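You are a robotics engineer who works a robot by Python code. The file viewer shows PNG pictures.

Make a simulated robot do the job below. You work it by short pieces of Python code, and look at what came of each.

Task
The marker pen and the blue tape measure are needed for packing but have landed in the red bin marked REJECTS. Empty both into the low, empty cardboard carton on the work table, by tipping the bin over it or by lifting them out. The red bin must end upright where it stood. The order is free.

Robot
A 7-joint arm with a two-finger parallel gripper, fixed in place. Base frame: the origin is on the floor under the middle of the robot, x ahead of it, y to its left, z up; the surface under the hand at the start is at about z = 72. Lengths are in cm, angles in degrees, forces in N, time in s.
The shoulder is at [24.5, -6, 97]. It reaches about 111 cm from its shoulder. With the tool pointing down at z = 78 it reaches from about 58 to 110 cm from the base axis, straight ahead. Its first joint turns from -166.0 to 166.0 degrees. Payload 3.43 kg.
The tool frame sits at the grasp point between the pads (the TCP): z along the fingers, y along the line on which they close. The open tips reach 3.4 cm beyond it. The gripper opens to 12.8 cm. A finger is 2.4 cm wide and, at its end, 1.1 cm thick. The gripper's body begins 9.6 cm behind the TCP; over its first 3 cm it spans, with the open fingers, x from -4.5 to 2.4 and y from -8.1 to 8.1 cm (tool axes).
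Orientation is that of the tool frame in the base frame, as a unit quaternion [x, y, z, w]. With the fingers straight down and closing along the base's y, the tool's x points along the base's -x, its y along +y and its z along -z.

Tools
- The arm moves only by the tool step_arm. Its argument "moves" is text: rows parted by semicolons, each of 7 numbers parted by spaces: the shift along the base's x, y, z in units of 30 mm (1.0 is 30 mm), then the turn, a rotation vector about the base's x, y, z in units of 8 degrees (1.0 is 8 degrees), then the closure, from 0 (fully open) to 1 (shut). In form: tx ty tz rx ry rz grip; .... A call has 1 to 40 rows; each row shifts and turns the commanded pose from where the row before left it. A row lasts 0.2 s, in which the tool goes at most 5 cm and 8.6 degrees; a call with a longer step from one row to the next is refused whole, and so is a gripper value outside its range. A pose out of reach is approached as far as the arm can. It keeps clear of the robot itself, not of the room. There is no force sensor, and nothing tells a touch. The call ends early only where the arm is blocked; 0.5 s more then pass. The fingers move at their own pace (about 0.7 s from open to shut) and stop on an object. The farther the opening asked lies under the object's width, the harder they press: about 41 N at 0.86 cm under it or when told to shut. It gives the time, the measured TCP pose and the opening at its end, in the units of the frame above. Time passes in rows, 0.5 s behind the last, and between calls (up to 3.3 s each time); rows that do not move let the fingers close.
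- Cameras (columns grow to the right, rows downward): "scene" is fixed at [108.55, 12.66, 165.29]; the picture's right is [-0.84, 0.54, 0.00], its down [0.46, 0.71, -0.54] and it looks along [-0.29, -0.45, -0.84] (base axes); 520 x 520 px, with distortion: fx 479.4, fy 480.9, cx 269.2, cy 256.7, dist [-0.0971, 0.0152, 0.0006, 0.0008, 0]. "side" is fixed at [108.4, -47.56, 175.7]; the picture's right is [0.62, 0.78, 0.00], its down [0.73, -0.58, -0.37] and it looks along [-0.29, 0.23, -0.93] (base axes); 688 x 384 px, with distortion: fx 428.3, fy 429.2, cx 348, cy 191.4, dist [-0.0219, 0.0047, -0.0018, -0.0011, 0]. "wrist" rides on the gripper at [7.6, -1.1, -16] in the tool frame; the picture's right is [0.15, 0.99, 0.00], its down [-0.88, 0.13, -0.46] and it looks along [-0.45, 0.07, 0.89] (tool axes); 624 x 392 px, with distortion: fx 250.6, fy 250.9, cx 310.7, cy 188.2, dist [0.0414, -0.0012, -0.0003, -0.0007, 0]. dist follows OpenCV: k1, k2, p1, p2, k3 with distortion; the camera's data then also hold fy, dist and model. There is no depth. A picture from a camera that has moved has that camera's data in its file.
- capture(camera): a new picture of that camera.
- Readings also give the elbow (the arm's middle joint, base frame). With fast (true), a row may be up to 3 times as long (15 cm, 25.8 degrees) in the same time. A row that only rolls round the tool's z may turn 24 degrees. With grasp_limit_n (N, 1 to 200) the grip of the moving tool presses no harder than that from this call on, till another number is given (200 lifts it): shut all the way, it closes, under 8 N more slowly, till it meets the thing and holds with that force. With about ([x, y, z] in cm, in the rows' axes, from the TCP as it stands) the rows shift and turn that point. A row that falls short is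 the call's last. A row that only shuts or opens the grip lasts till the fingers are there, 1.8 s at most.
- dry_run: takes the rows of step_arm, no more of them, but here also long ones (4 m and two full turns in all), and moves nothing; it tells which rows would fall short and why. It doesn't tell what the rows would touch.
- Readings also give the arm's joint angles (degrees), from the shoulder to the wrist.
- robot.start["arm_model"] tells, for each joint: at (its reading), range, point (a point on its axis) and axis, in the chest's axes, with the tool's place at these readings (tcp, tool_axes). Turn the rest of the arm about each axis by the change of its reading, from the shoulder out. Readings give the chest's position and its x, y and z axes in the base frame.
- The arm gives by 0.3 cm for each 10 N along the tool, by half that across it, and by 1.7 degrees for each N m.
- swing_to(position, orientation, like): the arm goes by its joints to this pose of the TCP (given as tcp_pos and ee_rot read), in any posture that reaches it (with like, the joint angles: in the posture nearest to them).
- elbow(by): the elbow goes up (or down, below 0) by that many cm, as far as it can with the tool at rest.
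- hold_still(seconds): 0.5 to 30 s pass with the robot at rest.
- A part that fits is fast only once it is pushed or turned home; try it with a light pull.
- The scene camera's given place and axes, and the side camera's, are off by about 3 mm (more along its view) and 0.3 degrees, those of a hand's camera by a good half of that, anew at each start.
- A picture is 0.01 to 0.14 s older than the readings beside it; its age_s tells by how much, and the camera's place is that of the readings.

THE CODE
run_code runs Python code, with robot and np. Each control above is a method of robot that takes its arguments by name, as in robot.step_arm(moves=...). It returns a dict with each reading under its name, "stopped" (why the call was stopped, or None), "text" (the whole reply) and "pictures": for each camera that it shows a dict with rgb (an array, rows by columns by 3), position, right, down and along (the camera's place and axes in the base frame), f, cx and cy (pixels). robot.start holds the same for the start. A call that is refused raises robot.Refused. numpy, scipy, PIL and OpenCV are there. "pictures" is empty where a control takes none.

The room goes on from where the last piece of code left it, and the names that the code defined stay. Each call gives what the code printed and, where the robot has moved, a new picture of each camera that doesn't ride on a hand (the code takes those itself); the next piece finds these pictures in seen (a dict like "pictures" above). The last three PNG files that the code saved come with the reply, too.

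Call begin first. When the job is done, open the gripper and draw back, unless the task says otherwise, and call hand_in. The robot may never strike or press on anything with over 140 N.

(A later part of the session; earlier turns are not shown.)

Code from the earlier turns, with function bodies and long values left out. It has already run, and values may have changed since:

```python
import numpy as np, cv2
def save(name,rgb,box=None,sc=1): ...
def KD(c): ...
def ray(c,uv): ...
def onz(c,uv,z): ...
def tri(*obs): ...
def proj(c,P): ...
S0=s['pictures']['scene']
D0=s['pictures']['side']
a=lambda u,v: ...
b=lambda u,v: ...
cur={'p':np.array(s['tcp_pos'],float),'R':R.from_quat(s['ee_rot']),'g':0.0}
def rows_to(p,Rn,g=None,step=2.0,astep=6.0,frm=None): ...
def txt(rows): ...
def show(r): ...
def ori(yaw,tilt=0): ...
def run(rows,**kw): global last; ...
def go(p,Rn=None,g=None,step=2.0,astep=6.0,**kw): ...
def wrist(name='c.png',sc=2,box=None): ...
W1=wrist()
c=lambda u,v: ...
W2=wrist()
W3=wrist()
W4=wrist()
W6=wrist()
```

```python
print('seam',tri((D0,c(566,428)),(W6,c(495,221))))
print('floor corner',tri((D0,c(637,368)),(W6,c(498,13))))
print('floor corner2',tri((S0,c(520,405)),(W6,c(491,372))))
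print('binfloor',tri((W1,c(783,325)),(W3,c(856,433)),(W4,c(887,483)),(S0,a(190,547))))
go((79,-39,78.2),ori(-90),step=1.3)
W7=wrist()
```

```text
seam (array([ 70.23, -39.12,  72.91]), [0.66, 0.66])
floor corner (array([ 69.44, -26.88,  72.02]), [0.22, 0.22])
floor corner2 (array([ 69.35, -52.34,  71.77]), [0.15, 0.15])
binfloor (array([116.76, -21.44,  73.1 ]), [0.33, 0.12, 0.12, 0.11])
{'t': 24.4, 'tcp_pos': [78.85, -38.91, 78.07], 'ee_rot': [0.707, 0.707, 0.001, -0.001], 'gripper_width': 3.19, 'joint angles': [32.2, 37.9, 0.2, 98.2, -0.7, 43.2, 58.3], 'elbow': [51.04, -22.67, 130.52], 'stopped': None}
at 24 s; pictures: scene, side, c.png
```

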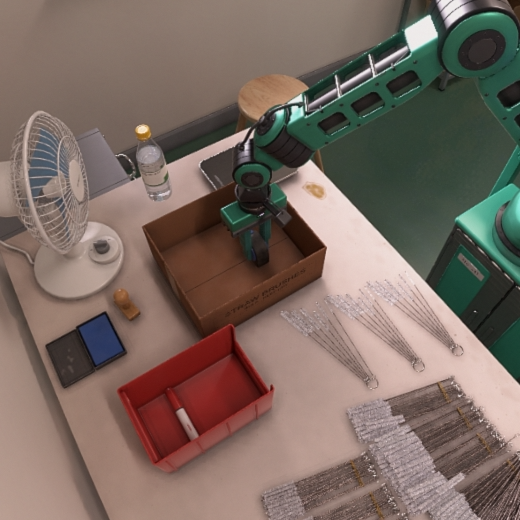

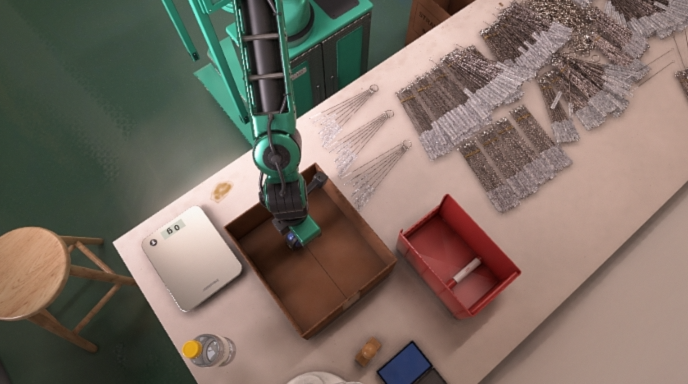

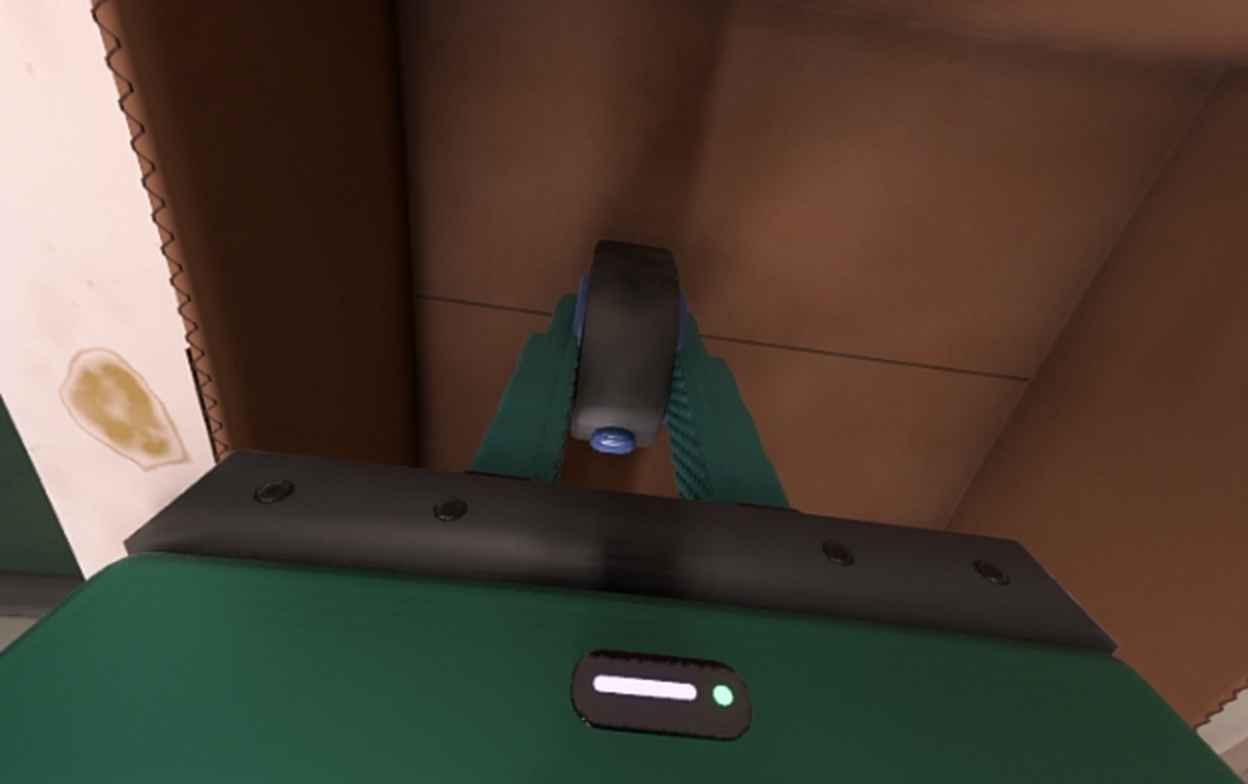

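```python
print('seam',tri((W7,c(414,295)),(W6,c(495,221))))
print('seam2',tri((W7,c(1028,379)),(W6,c(870,277))))
print('seam2',tri((W7,c(1028,379)),(W6,c(870,277)),(D0,c(694,597))))
print('binfloor',tri((W1,c(783,325)),(W2,c(817,381)),(W3,c(856,433)),(W4,c(887,483))))
print('stain',tri((W7,c(187,461)),(W6,c(345,335))))
```

```text
seam (array([ 69.55, -39.55,  72.51]), [0.02, 0.02])
seam2 (array([ 98.46, -39.57,  72.48]), [0.01, 0.01])
seam2 (array([ 97.54, -39.22,  73.7 ]), [0.19, 0.25, 0.09])
binfloor (array([117.06, -21.7 ,  72.59]), [0.29, 0.09, 0.12, 0.11])
stain (array([ 57.66, -50.59,  72.15]), [0.01, 0.01])
at 24 s; pictures: none, as the robot has not moved
```

```python
go((78.9,-39,77.25),ori(-90),step=0.4)
run([[0,0,0,0,0,0,0.5]]*4)
W8=wrist('b.png')
go((79,-39,95),ori(-90),step=1.5)
W9=wrist()
```

```text
{'t': 25.2, 'tcp_pos': [78.92, -38.93, 77.37], 'ee_rot': [0.707, 0.707, 0.002, 0.0], 'gripper_width': 3.19, 'joint angles': [32.3, 38.4, 0.2, 98.1, -0.7, 42.7, 58.3], 'elbow': [51.3, -22.62, 130.09], 'stopped': None}
{'t': 26.6, 'tcp_pos': [78.77, -39.15, 77.25], 'ee_rot': [0.707, 0.707, 0.002, 0.0], 'gripper_width': 6.4, 'joint angles': [32.3, 38.7, 0.2, 98.0, -0.7, 42.6, 58.3], 'elbow': [51.09, -22.7, 130.0], 'stopped': None}
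{'t': 29.5, 'tcp_pos': [79.14, -38.86, 95.13], 'ee_rot': [0.707, 0.707, -0.003, 0.001], 'gripper_width': 6.4, 'joint angles': [31.9, 26.9, 0.3, 89.7, 0.1, 62.5, 58.2], 'elbow': [45.44, -18.99, 135.93], 'stopped': None}
at 29 s; pictures: scene, side, b.png, c.png
```

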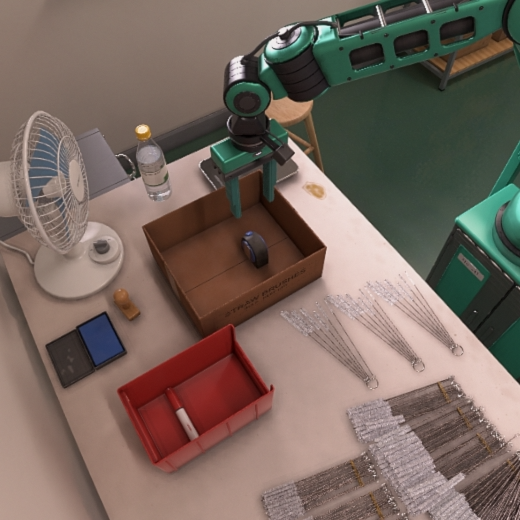

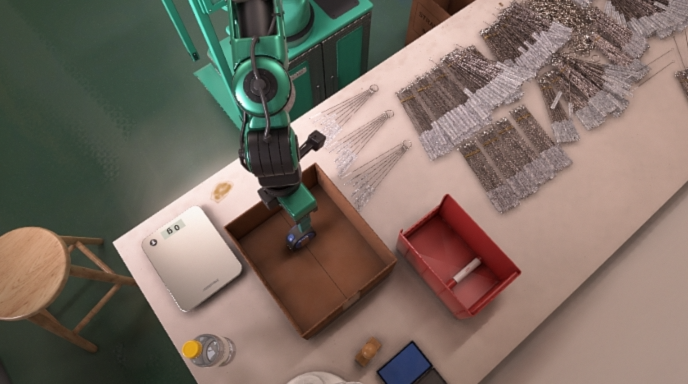

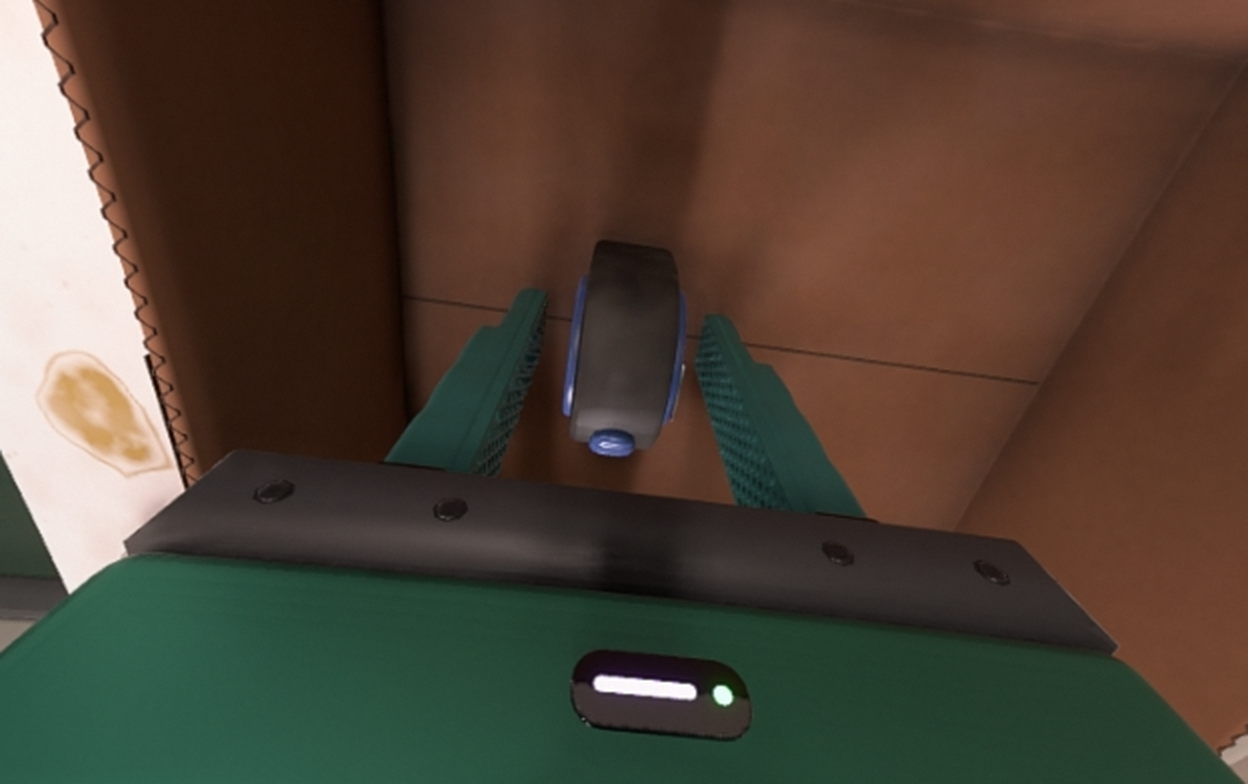

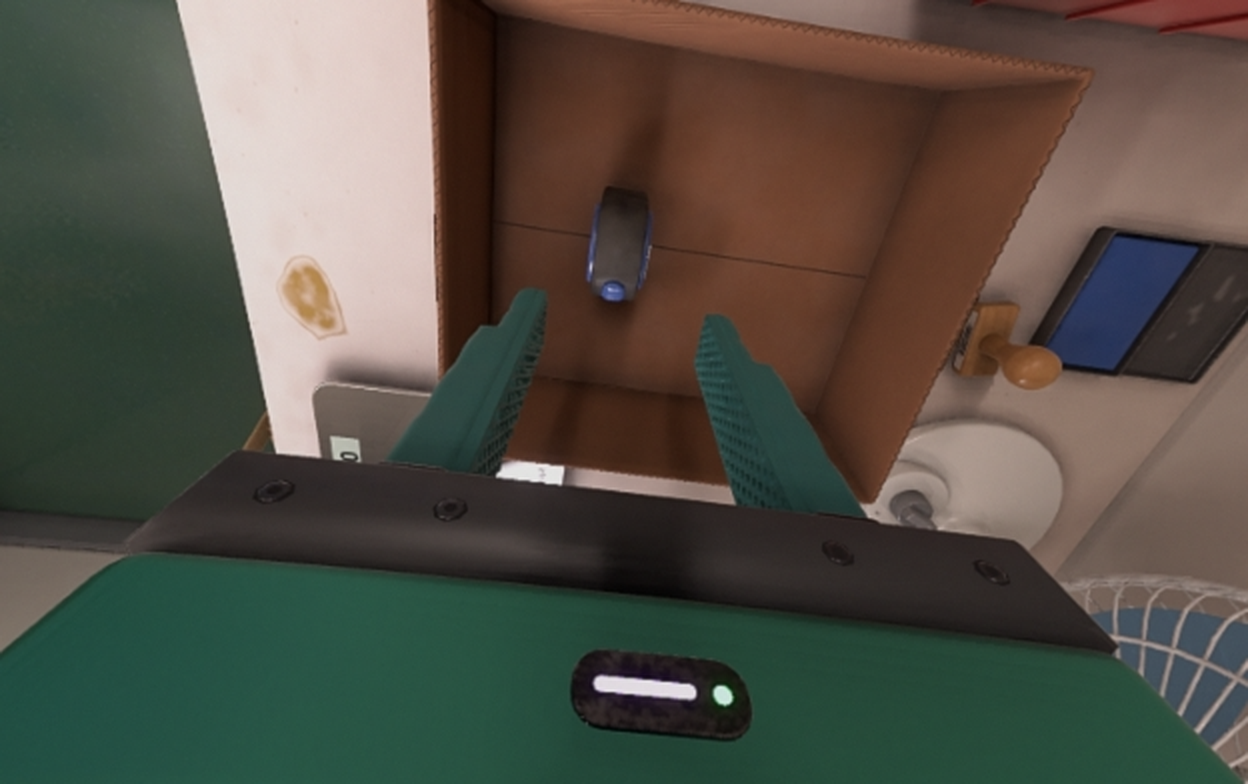

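```python
for tilt in (2,3,4,5,6,7):
    f=dict(cur);rows=[]
    t=np.radians(tilt)
    for p in [(102,-15,96),(108.5,-15,90),(109.5,-15,82),(109.9,-15,76)]:
        rows+=rows_to(p,ori(-90,tilt),step=100,astep=180,frm=f); f={'p':np.array(p,float),'R':ori(-90,tilt),'g':0}
    print(tilt,robot.dry_run(moves=txt(rows))['text'])
go((102,-15,96),ori(-90,6),g=0.68,step=2.2)
go((108.3,-15,90),ori(-90,6),step=1.5)
W10=wrist()
```

```text
2 every row is in reach
3 every row is in reach
4 every row is in reach
5 every row is in reach
6 every row is in reach
7 every row is in reach
{'t': 33.2, 'tcp_pos': [102.2, -15.12, 95.83], 'ee_rot': [0.707, 0.705, 0.04, 0.038], 'gripper_width': 4.09, 'joint angles': [9.6, 42.3, 7.7, 61.8, 12.4, 68.7, 74.0], 'elbow': [57.85, -11.09, 127.92], 'stopped': None}
{'t': 34.8, 'tcp_pos': [108.09, -14.93, 90.07], 'ee_rot': [0.706, 0.707, 0.034, 0.037], 'gripper_width': 4.09, 'joint angles': [6.8, 54.9, 4.8, 45.6, 12.3, 72.6, 73.7], 'elbow': [63.98, -10.36, 119.69], 'stopped': None}
at 35 s; pictures: scene, side, c.png
```

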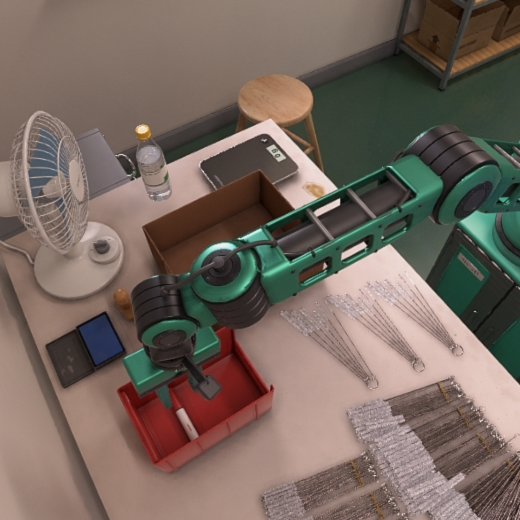

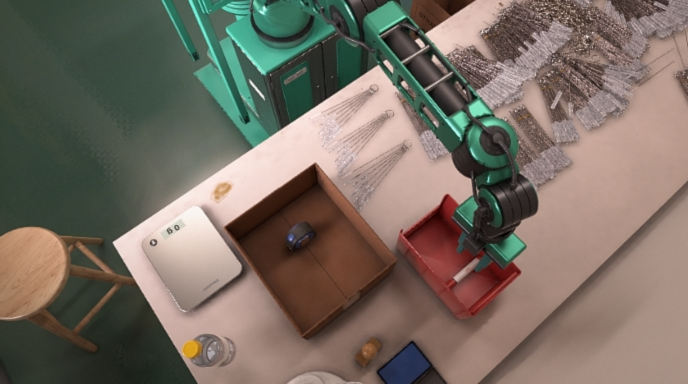

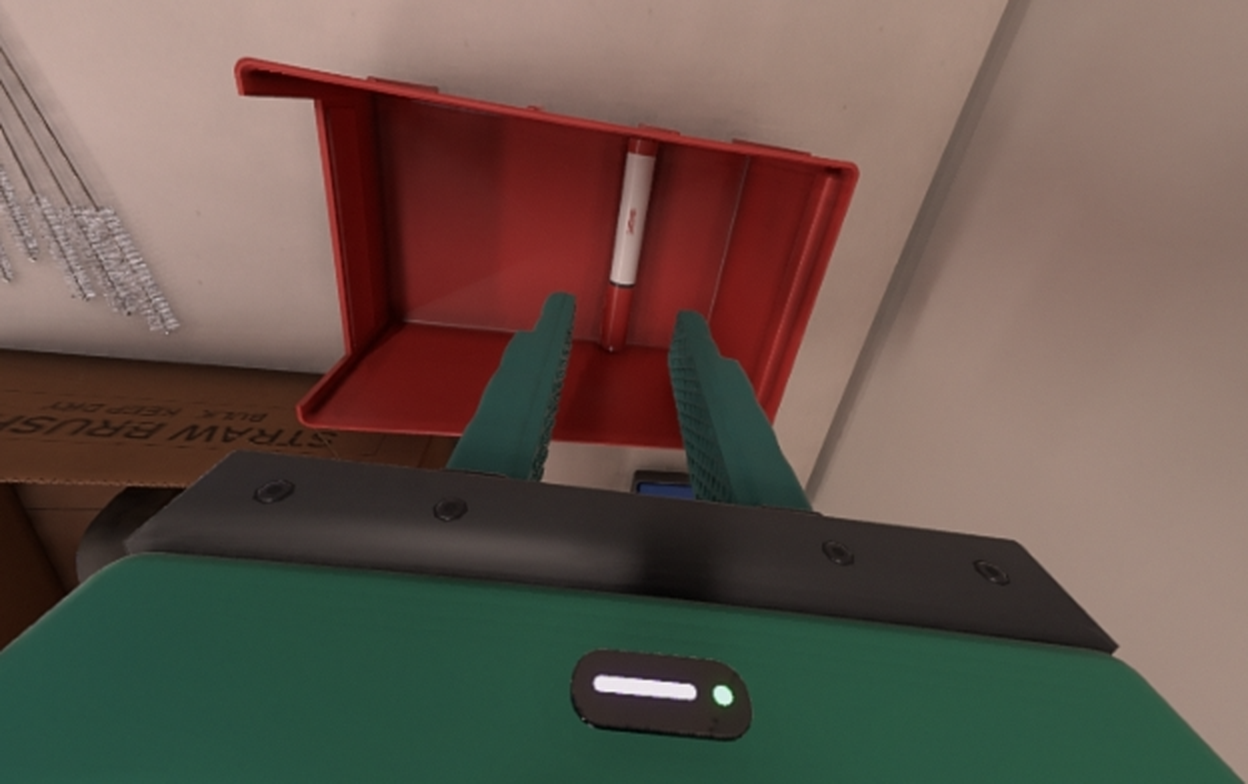

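```python
print('joint',tri((W1,c(717,266)),(W10,c(622,285)),(W4,c(791,399))))
print('band',tri((W1,c(742,160)),(W10,c(641,154)),(W3,c(817,192))))
go((109.55,-15,80.5),ori(-90,4),step=1.2)
W11=wrist()
```

```text
joint (array([110.04, -16.92,  73.98]), [0.04, 0.12, 0.09])
band (array([110.1 ,  -9.07,  73.42]), [0.08, 0.14, 0.06])
{'t': 37.2, 'tcp_pos': [109.67, -15.04, 80.47], 'ee_rot': [0.705, 0.708, 0.029, 0.027], 'gripper_width': 4.09, 'joint angles': [7.1, 62.6, 5.8, 43.4, 12.3, 68.3, 73.5], 'elbow': [66.54, -10.9, 114.41], 'stopped': None}
at 37 s; pictures: scene, side, c.png
```

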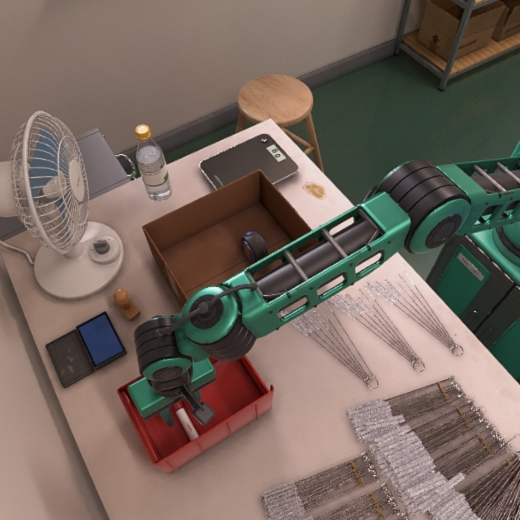

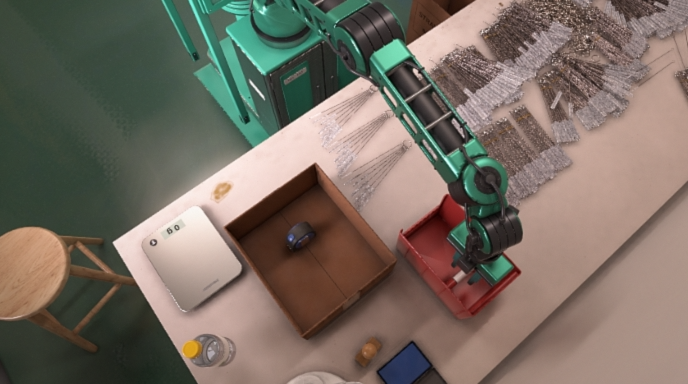

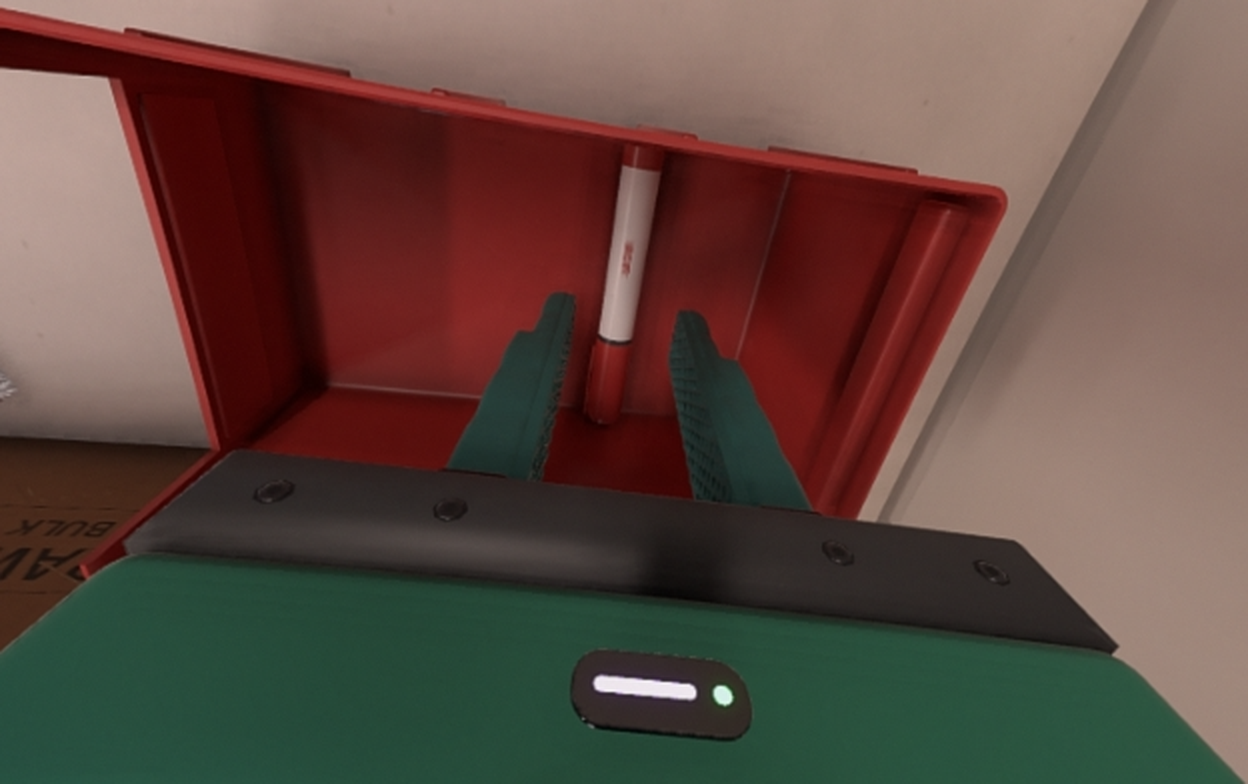

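```python
for n,uv,z in [('band',(641,168),73.8),('joint',(615,341),74.0),('tip',(603,422),73.6)]:
    print(n,onz(W11,c(*uv),z).round(2))
go((109.8,-15,77.5),ori(-90,4),step=0.8)
go((109.85,-15,76.3),ori(-90,4),step=0.4)
W12=wrist()
```

```text
band [110.1  -9.1  73.8]
joint [110.1  -16.95  74.  ]
tip [110.18 -21.9   73.6 ]
{'t': 38.5, 'tcp_pos': [109.78, -14.9, 77.65], 'ee_rot': [0.708, 0.706, 0.022, 0.022], 'gripper_width': 4.09, 'joint angles': [6.7, 65.5, 5.4, 41.7, 12.6, 68.3, 73.7], 'elbow': [67.2, -10.59, 112.19], 'stopped': None}
{'t': 39.5, 'tcp_pos': [109.98, -14.92, 76.2], 'ee_rot': [0.707, 0.706, 0.025, 0.023], 'gripper_width': 4.09, 'joint angles': [7.0, 65.9, 6.1, 43.0, 12.6, 66.0, 73.6], 'elbow': [67.23, -10.71, 111.92], 'stopped': None}
at 40 s; pictures: scene, side, c.png
```

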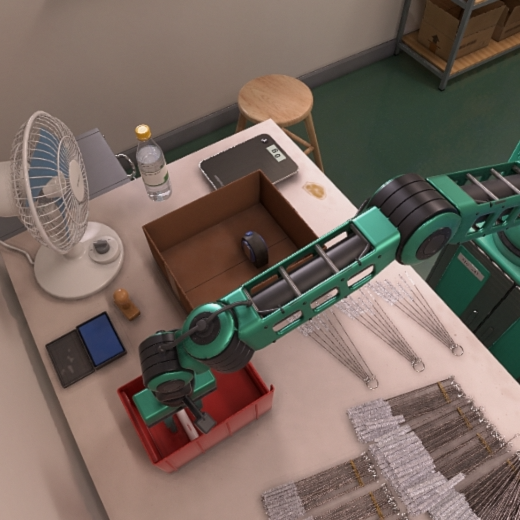

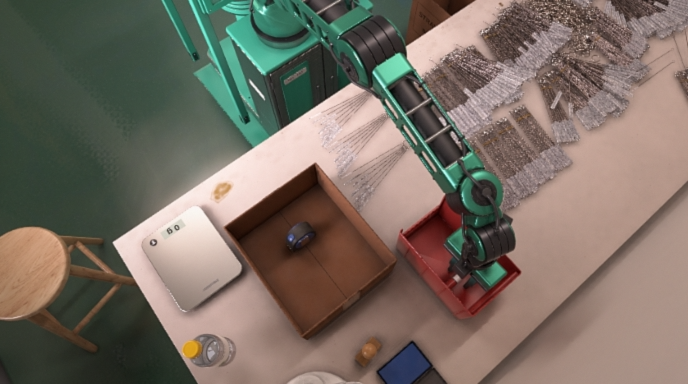

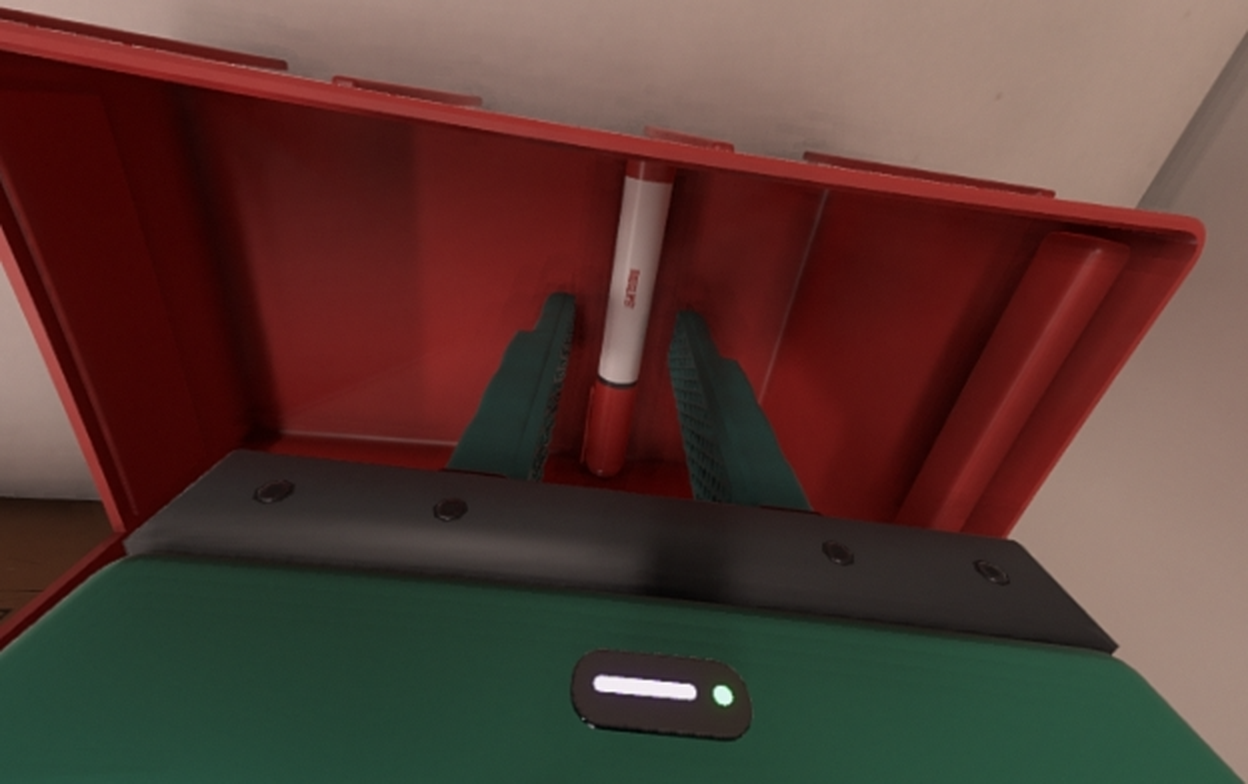

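```python
r=run([[0,0,0,0,0,0,1.0]]*4,grasp_limit_n=15)
W13=wrist('b.png')
go((109.9,-14.95,78.3),ori(-90,4),step=0.5)
W14=wrist()
```

```text
{'t': 42.5, 'tcp_pos': [109.82, -14.98, 76.13], 'ee_rot': [0.706, 0.707, 0.025, 0.026], 'gripper_width': 1.58, 'joint angles': [7.0, 65.5, 6.1, 43.9, 12.7, 65.2, 73.4], 'elbow': [67.08, -10.92, 112.35], 'stopped': None}
{'t': 43.8, 'tcp_pos': [109.85, -15.03, 78.32], 'ee_rot': [0.706, 0.708, 0.024, 0.022], 'gripper_width': 1.72, 'joint angles': [6.8, 65.2, 5.6, 41.3, 12.7, 68.7, 73.2], 'elbow': [67.07, -10.81, 112.35], 'stopped': None}
at 44 s; pictures: scene, side, b.png, c.png
```

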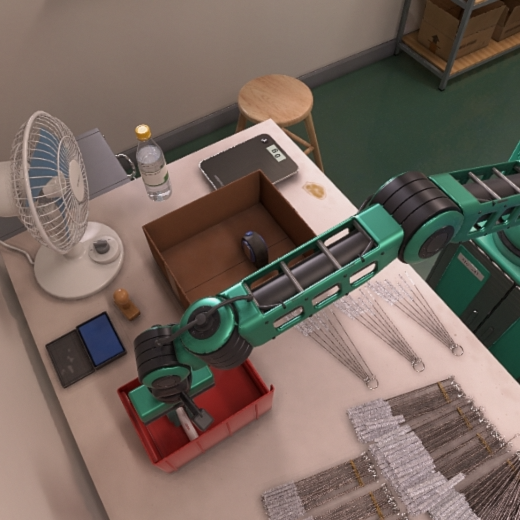

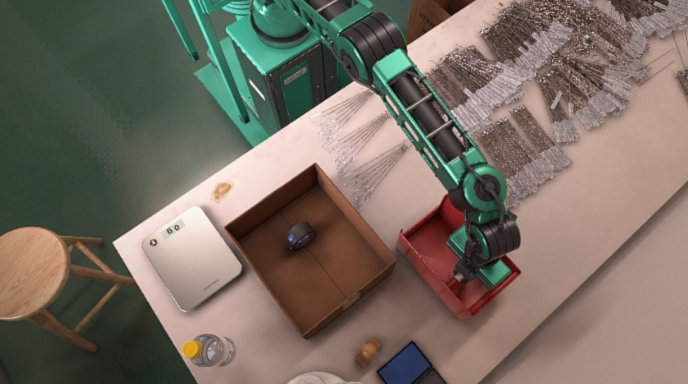

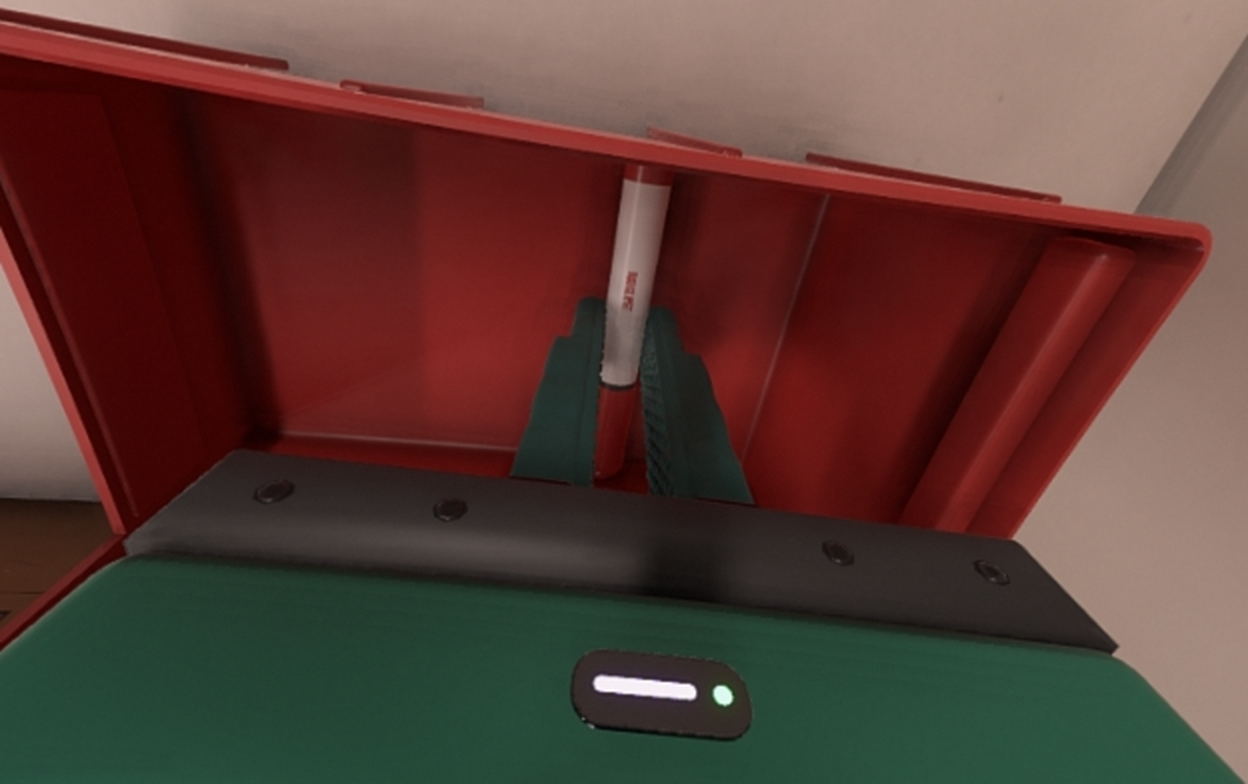

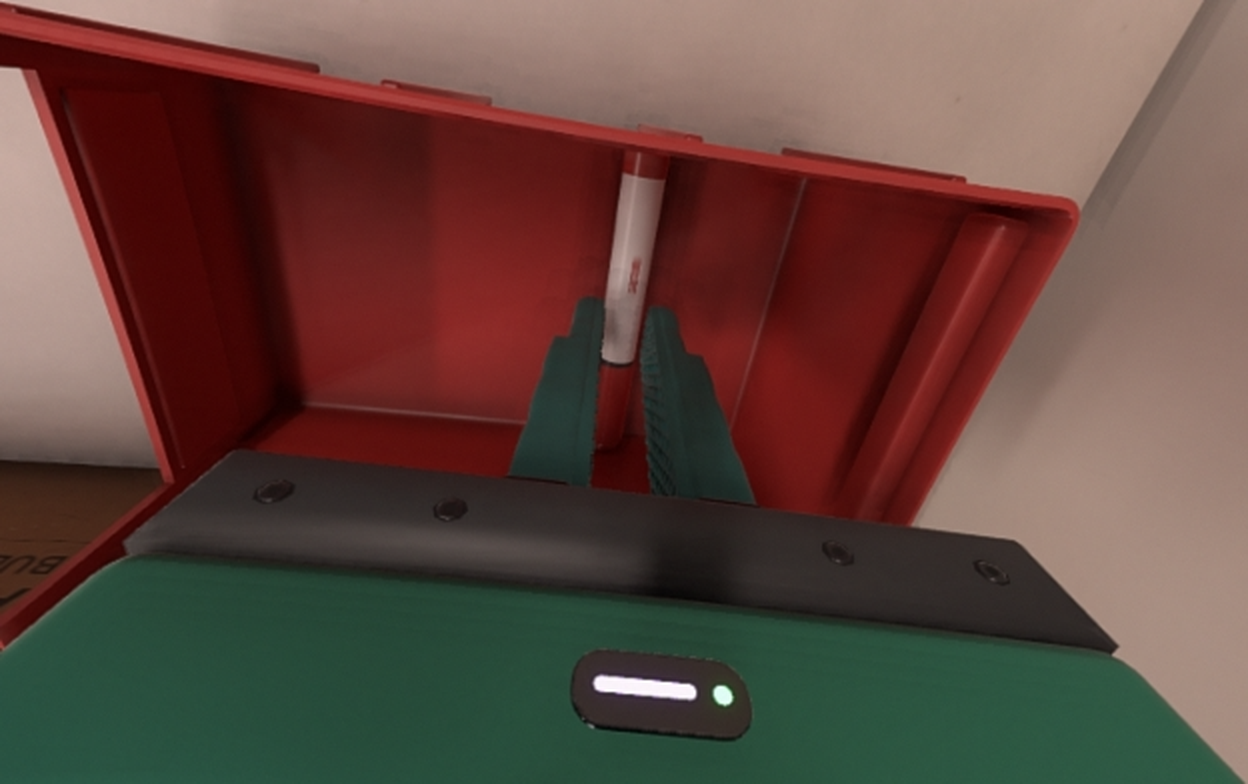

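```python
r=robot.hold_still(seconds=1.0); show(r)
W15=wrist()
save('a.png',W15['rgb'],(250,60,380,250),5)
save('b.png',seen['scene']['rgb'],(100,340,280,490),5)
for W in (W12,W13,W14,W15):
    print((proj(W,[(110.1,-16.95,74.0),(110.1,-9.1,73.8),(117.32,-7.72,84.9)])*2+.5).round(0).tolist())
```

```text
{'t': 45.8, 'tcp_pos': [109.82, -15.04, 78.34], 'ee_rot': [0.708, 0.705, 0.024, 0.025], 'gripper_width': 0.01, 'joint angles': [6.8, 65.0, 5.7, 41.7, 13.0, 68.2, 73.3], 'elbow': [67.44, -10.69, 112.52], 'stopped': None}
[[617.0, 381.0], [649.0, 178.0], [1233.0, 228.0]]
[[613.0, 383.0], [645.0, 178.0], [1232.0, 232.0]]
[[612.0, 356.0], [640.0, 167.0], [1097.0, 198.0]]
[[612.0, 356.0], [639.0, 166.0], [1098.0, 194.0]]
at 46 s; pictures: scene, side, c.png, a.png, b.png
```

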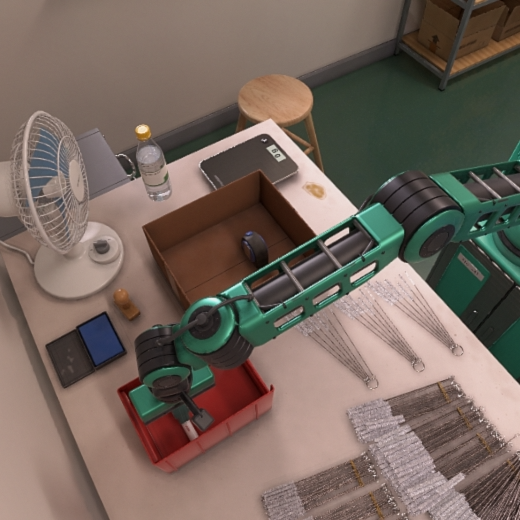

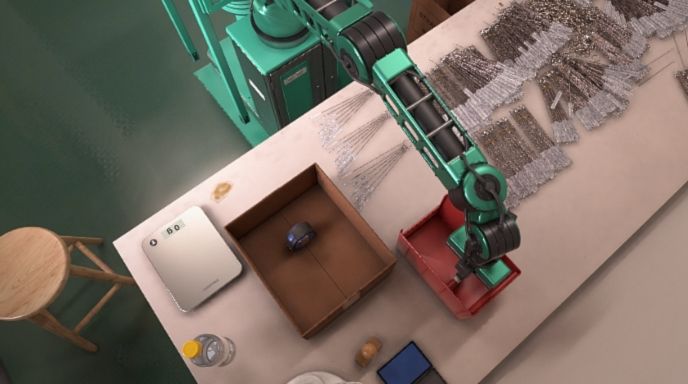

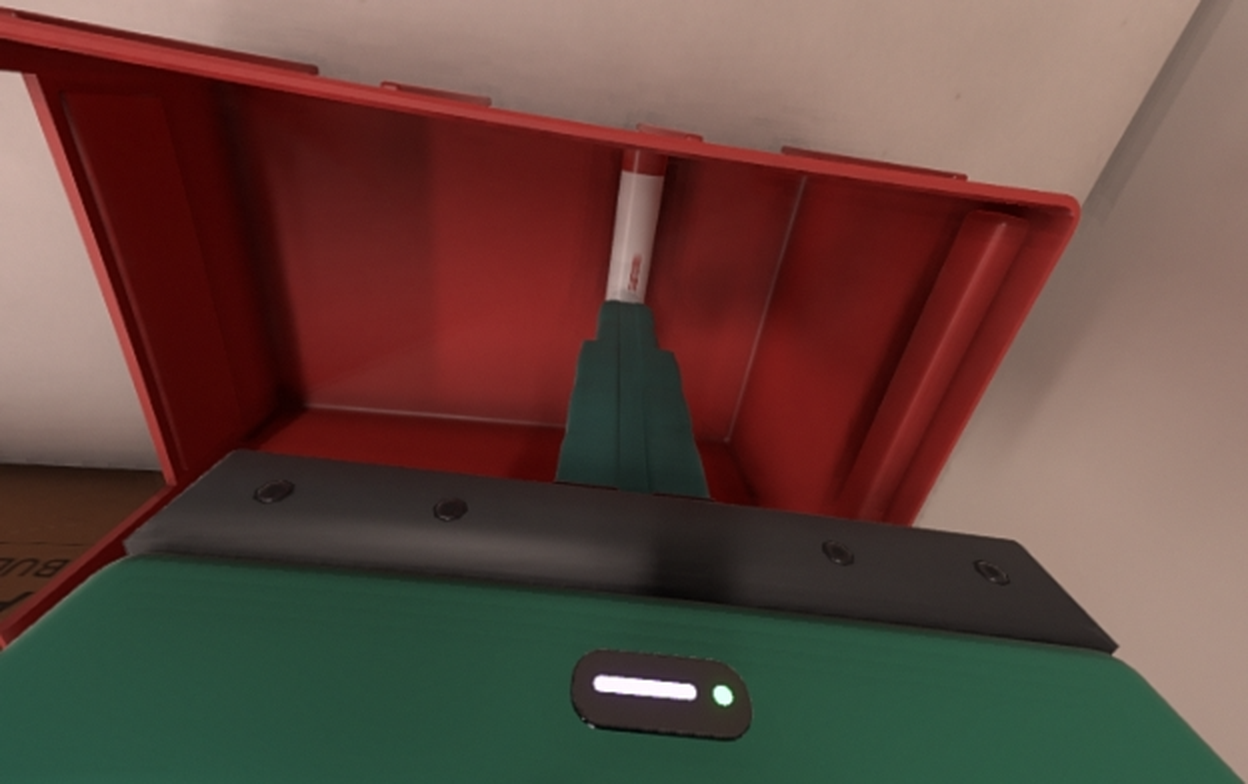

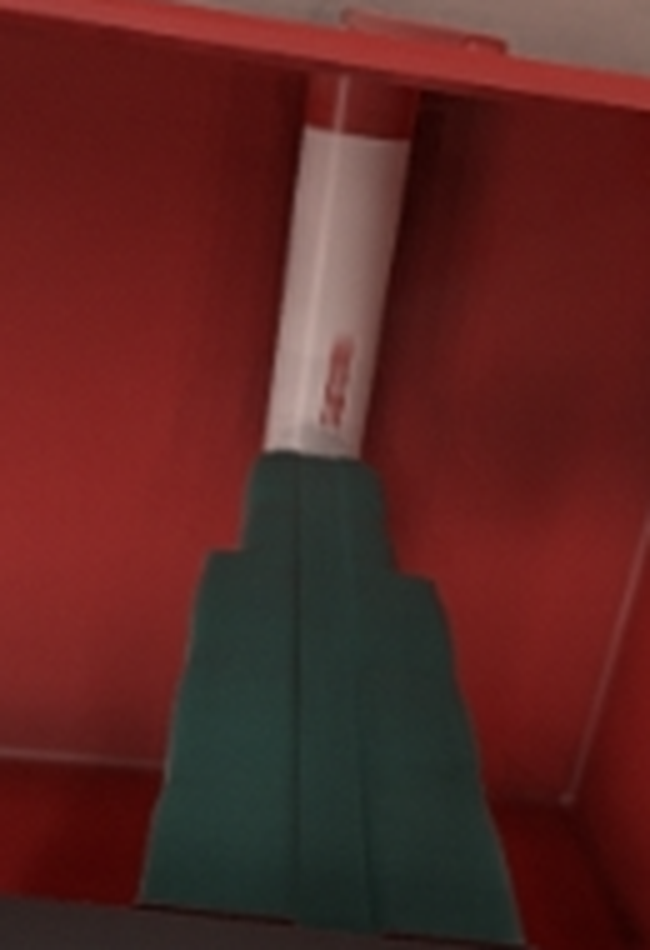

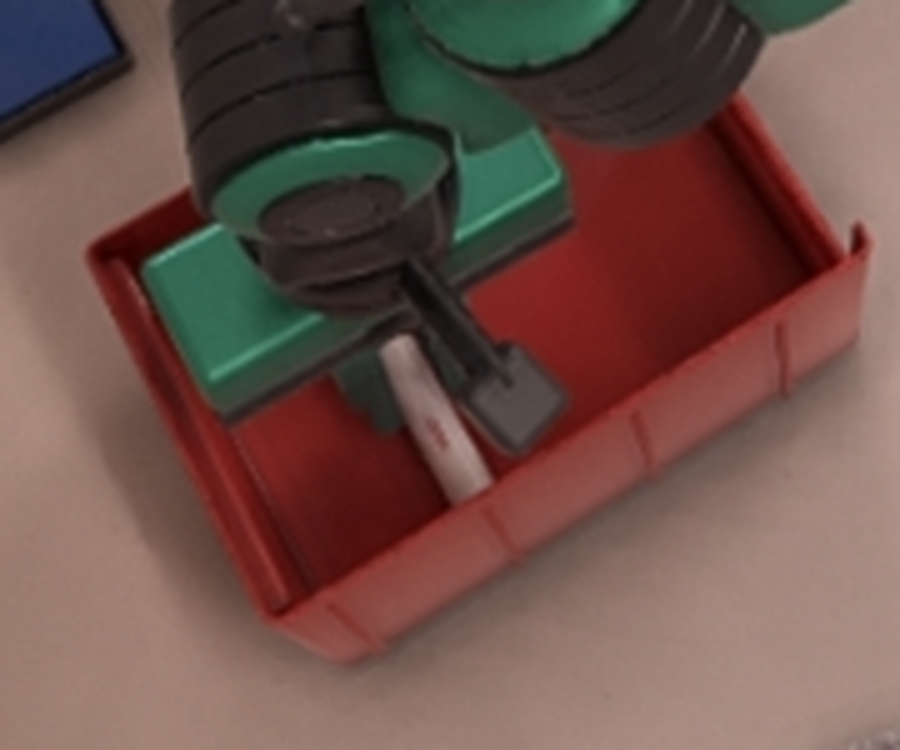

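```python
run([[0,0,0,0,0,0,0.68]]*4)
W16=wrist('a.png')
for n,uv,z in [('band',(642,176),73.8),('joint',(617,362),74.0)]:
    print(n,onz(W16,c(*uv),z).round(2))
go((109.9,-15.05,76.1),ori(-90,4),step=0.5)
W17=wrist('b.png')
r=run([[0,0,0,0,0,0,1.0]]*4,grasp_limit_n=30)
for i in range(3):
    r=robot.hold_still(seconds=0.7); print(r['gripper_width'],r['tcp_pos'])
W18=wrist()
```

```text
{'t': 47.2, 'tcp_pos': [109.84, -15.05, 78.31], 'ee_rot': [0.707, 0.706, 0.025, 0.022], 'gripper_width': 4.04, 'joint angles': [6.9, 65.1, 5.7, 41.4, 12.8, 68.5, 73.2], 'elbow': [67.36, -10.53, 112.28], 'stopped': None}
band [110.26  -9.42  73.8 ]
joint [110.37 -17.21  74.  ]
{'t': 48.6, 'tcp_pos': [109.88, -14.97, 75.94], 'ee_rot': [0.706, 0.707, 0.025, 0.025], 'gripper_width': 4.04, 'joint angles': [6.9, 66.1, 6.0, 42.5, 13.0, 66.0, 73.2], 'elbow': [67.82, -11.06, 111.58], 'stopped': None}
{'t': 51.0, 'tcp_pos': [110.01, -15.03, 76.12], 'ee_rot': [0.708, 0.706, 0.024, 0.025], 'gripper_width': 1.56, 'joint angles': [6.9, 66.2, 6.0, 42.3, 13.1, 66.3, 73.2], 'elbow': [67.78, -10.79, 111.5], 'stopped': None}
1.56 [110.01, -15.04, 76.12]
1.56 [110.01, -15.04, 76.12]
1.56 [110.01, -15.04, 76.12]
at 53 s; pictures: scene, side, a.png, b.png, c.png
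```

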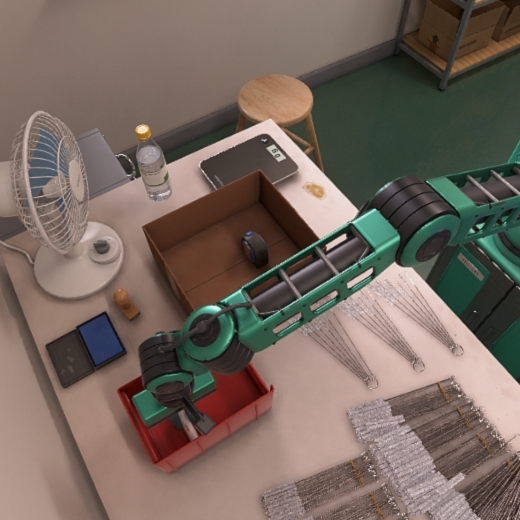

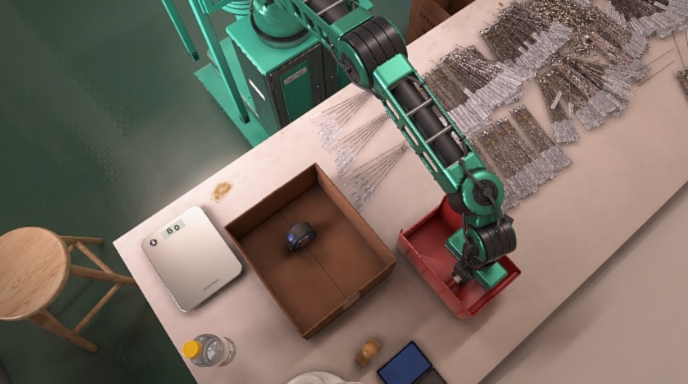

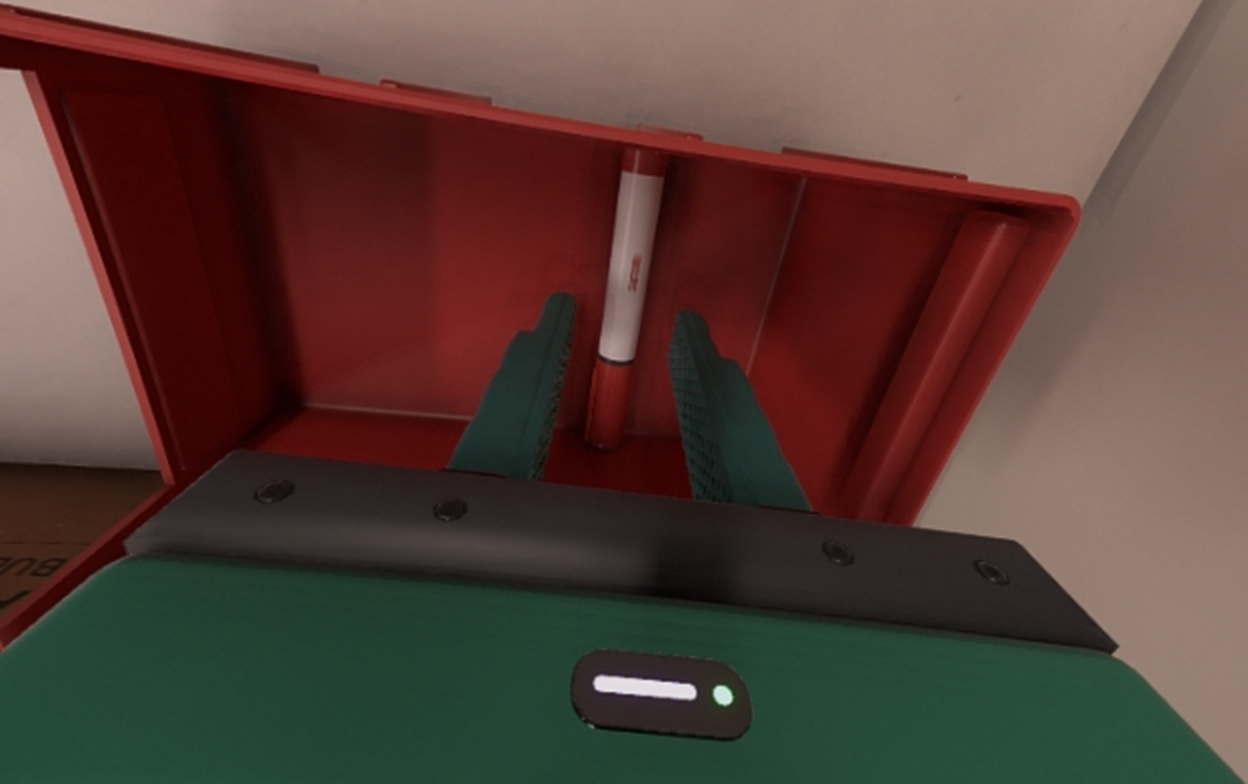

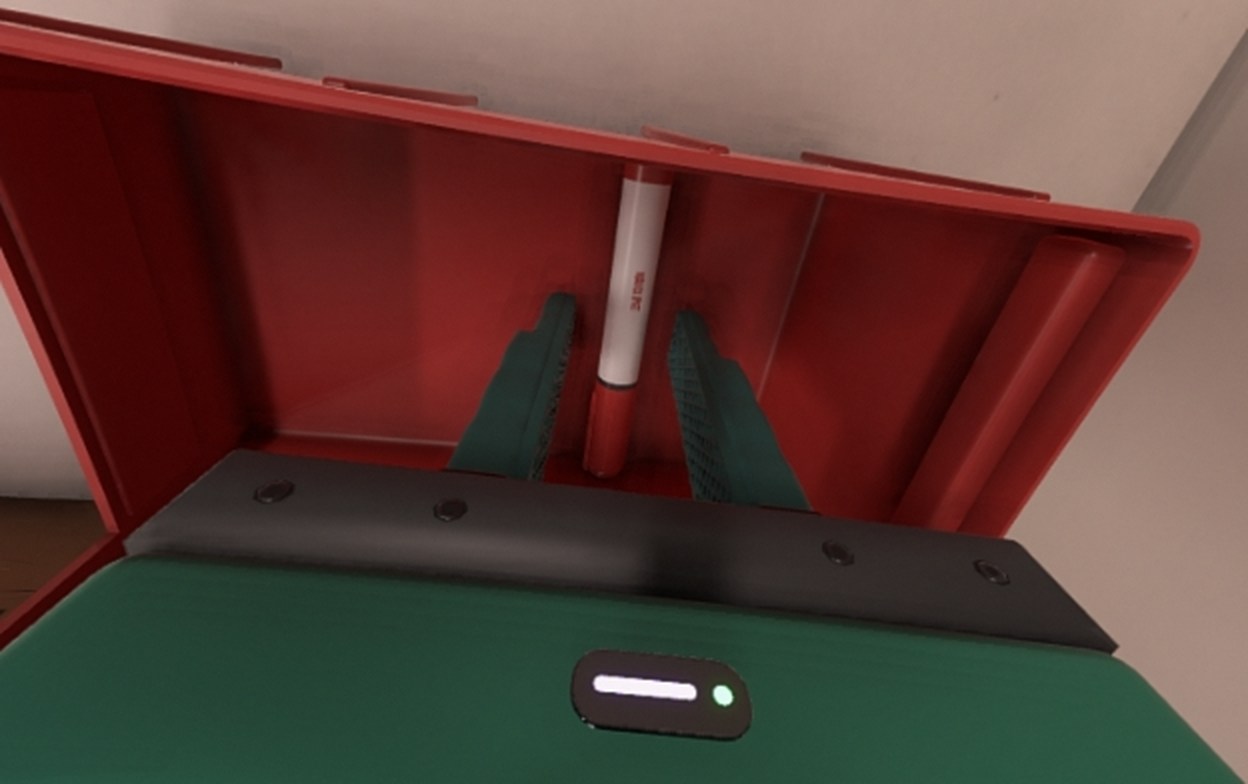

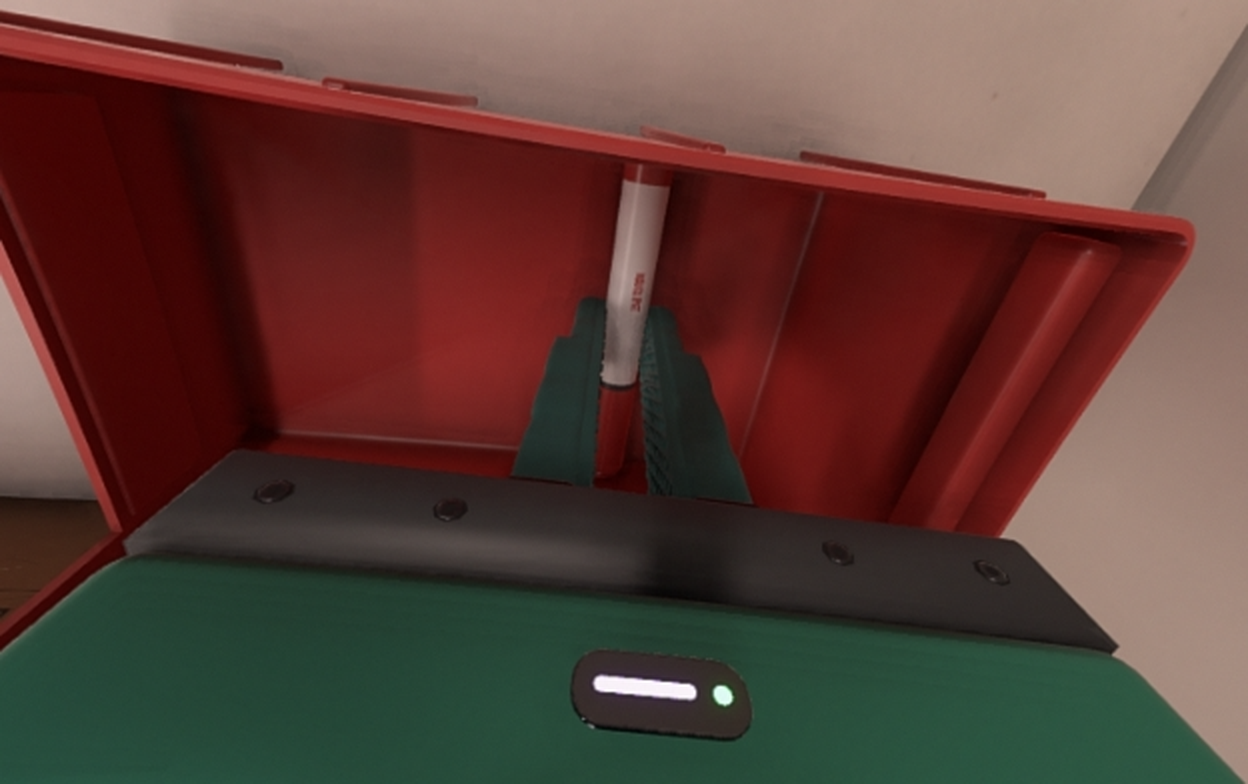

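```python
go((109.9,-14.95,78.3),ori(-90,4),step=0.4)
r=robot.hold_still(seconds=1.0); print(r['gripper_width'],r['tcp_pos'])
W19=wrist()
```

```text
{'t': 54.7, 'tcp_pos': [109.94, -14.86, 78.32], 'ee_rot': [0.708, 0.706, 0.023, 0.026], 'gripper_width': 1.56, 'joint angles': [6.7, 64.9, 5.7, 42.0, 13.4, 67.9, 73.1], 'elbow': [67.34, -10.73, 112.34], 'stopped': None}
1.56 [109.93, -14.9, 78.31]
at 56 s; pictures: scene, side, c.png
```

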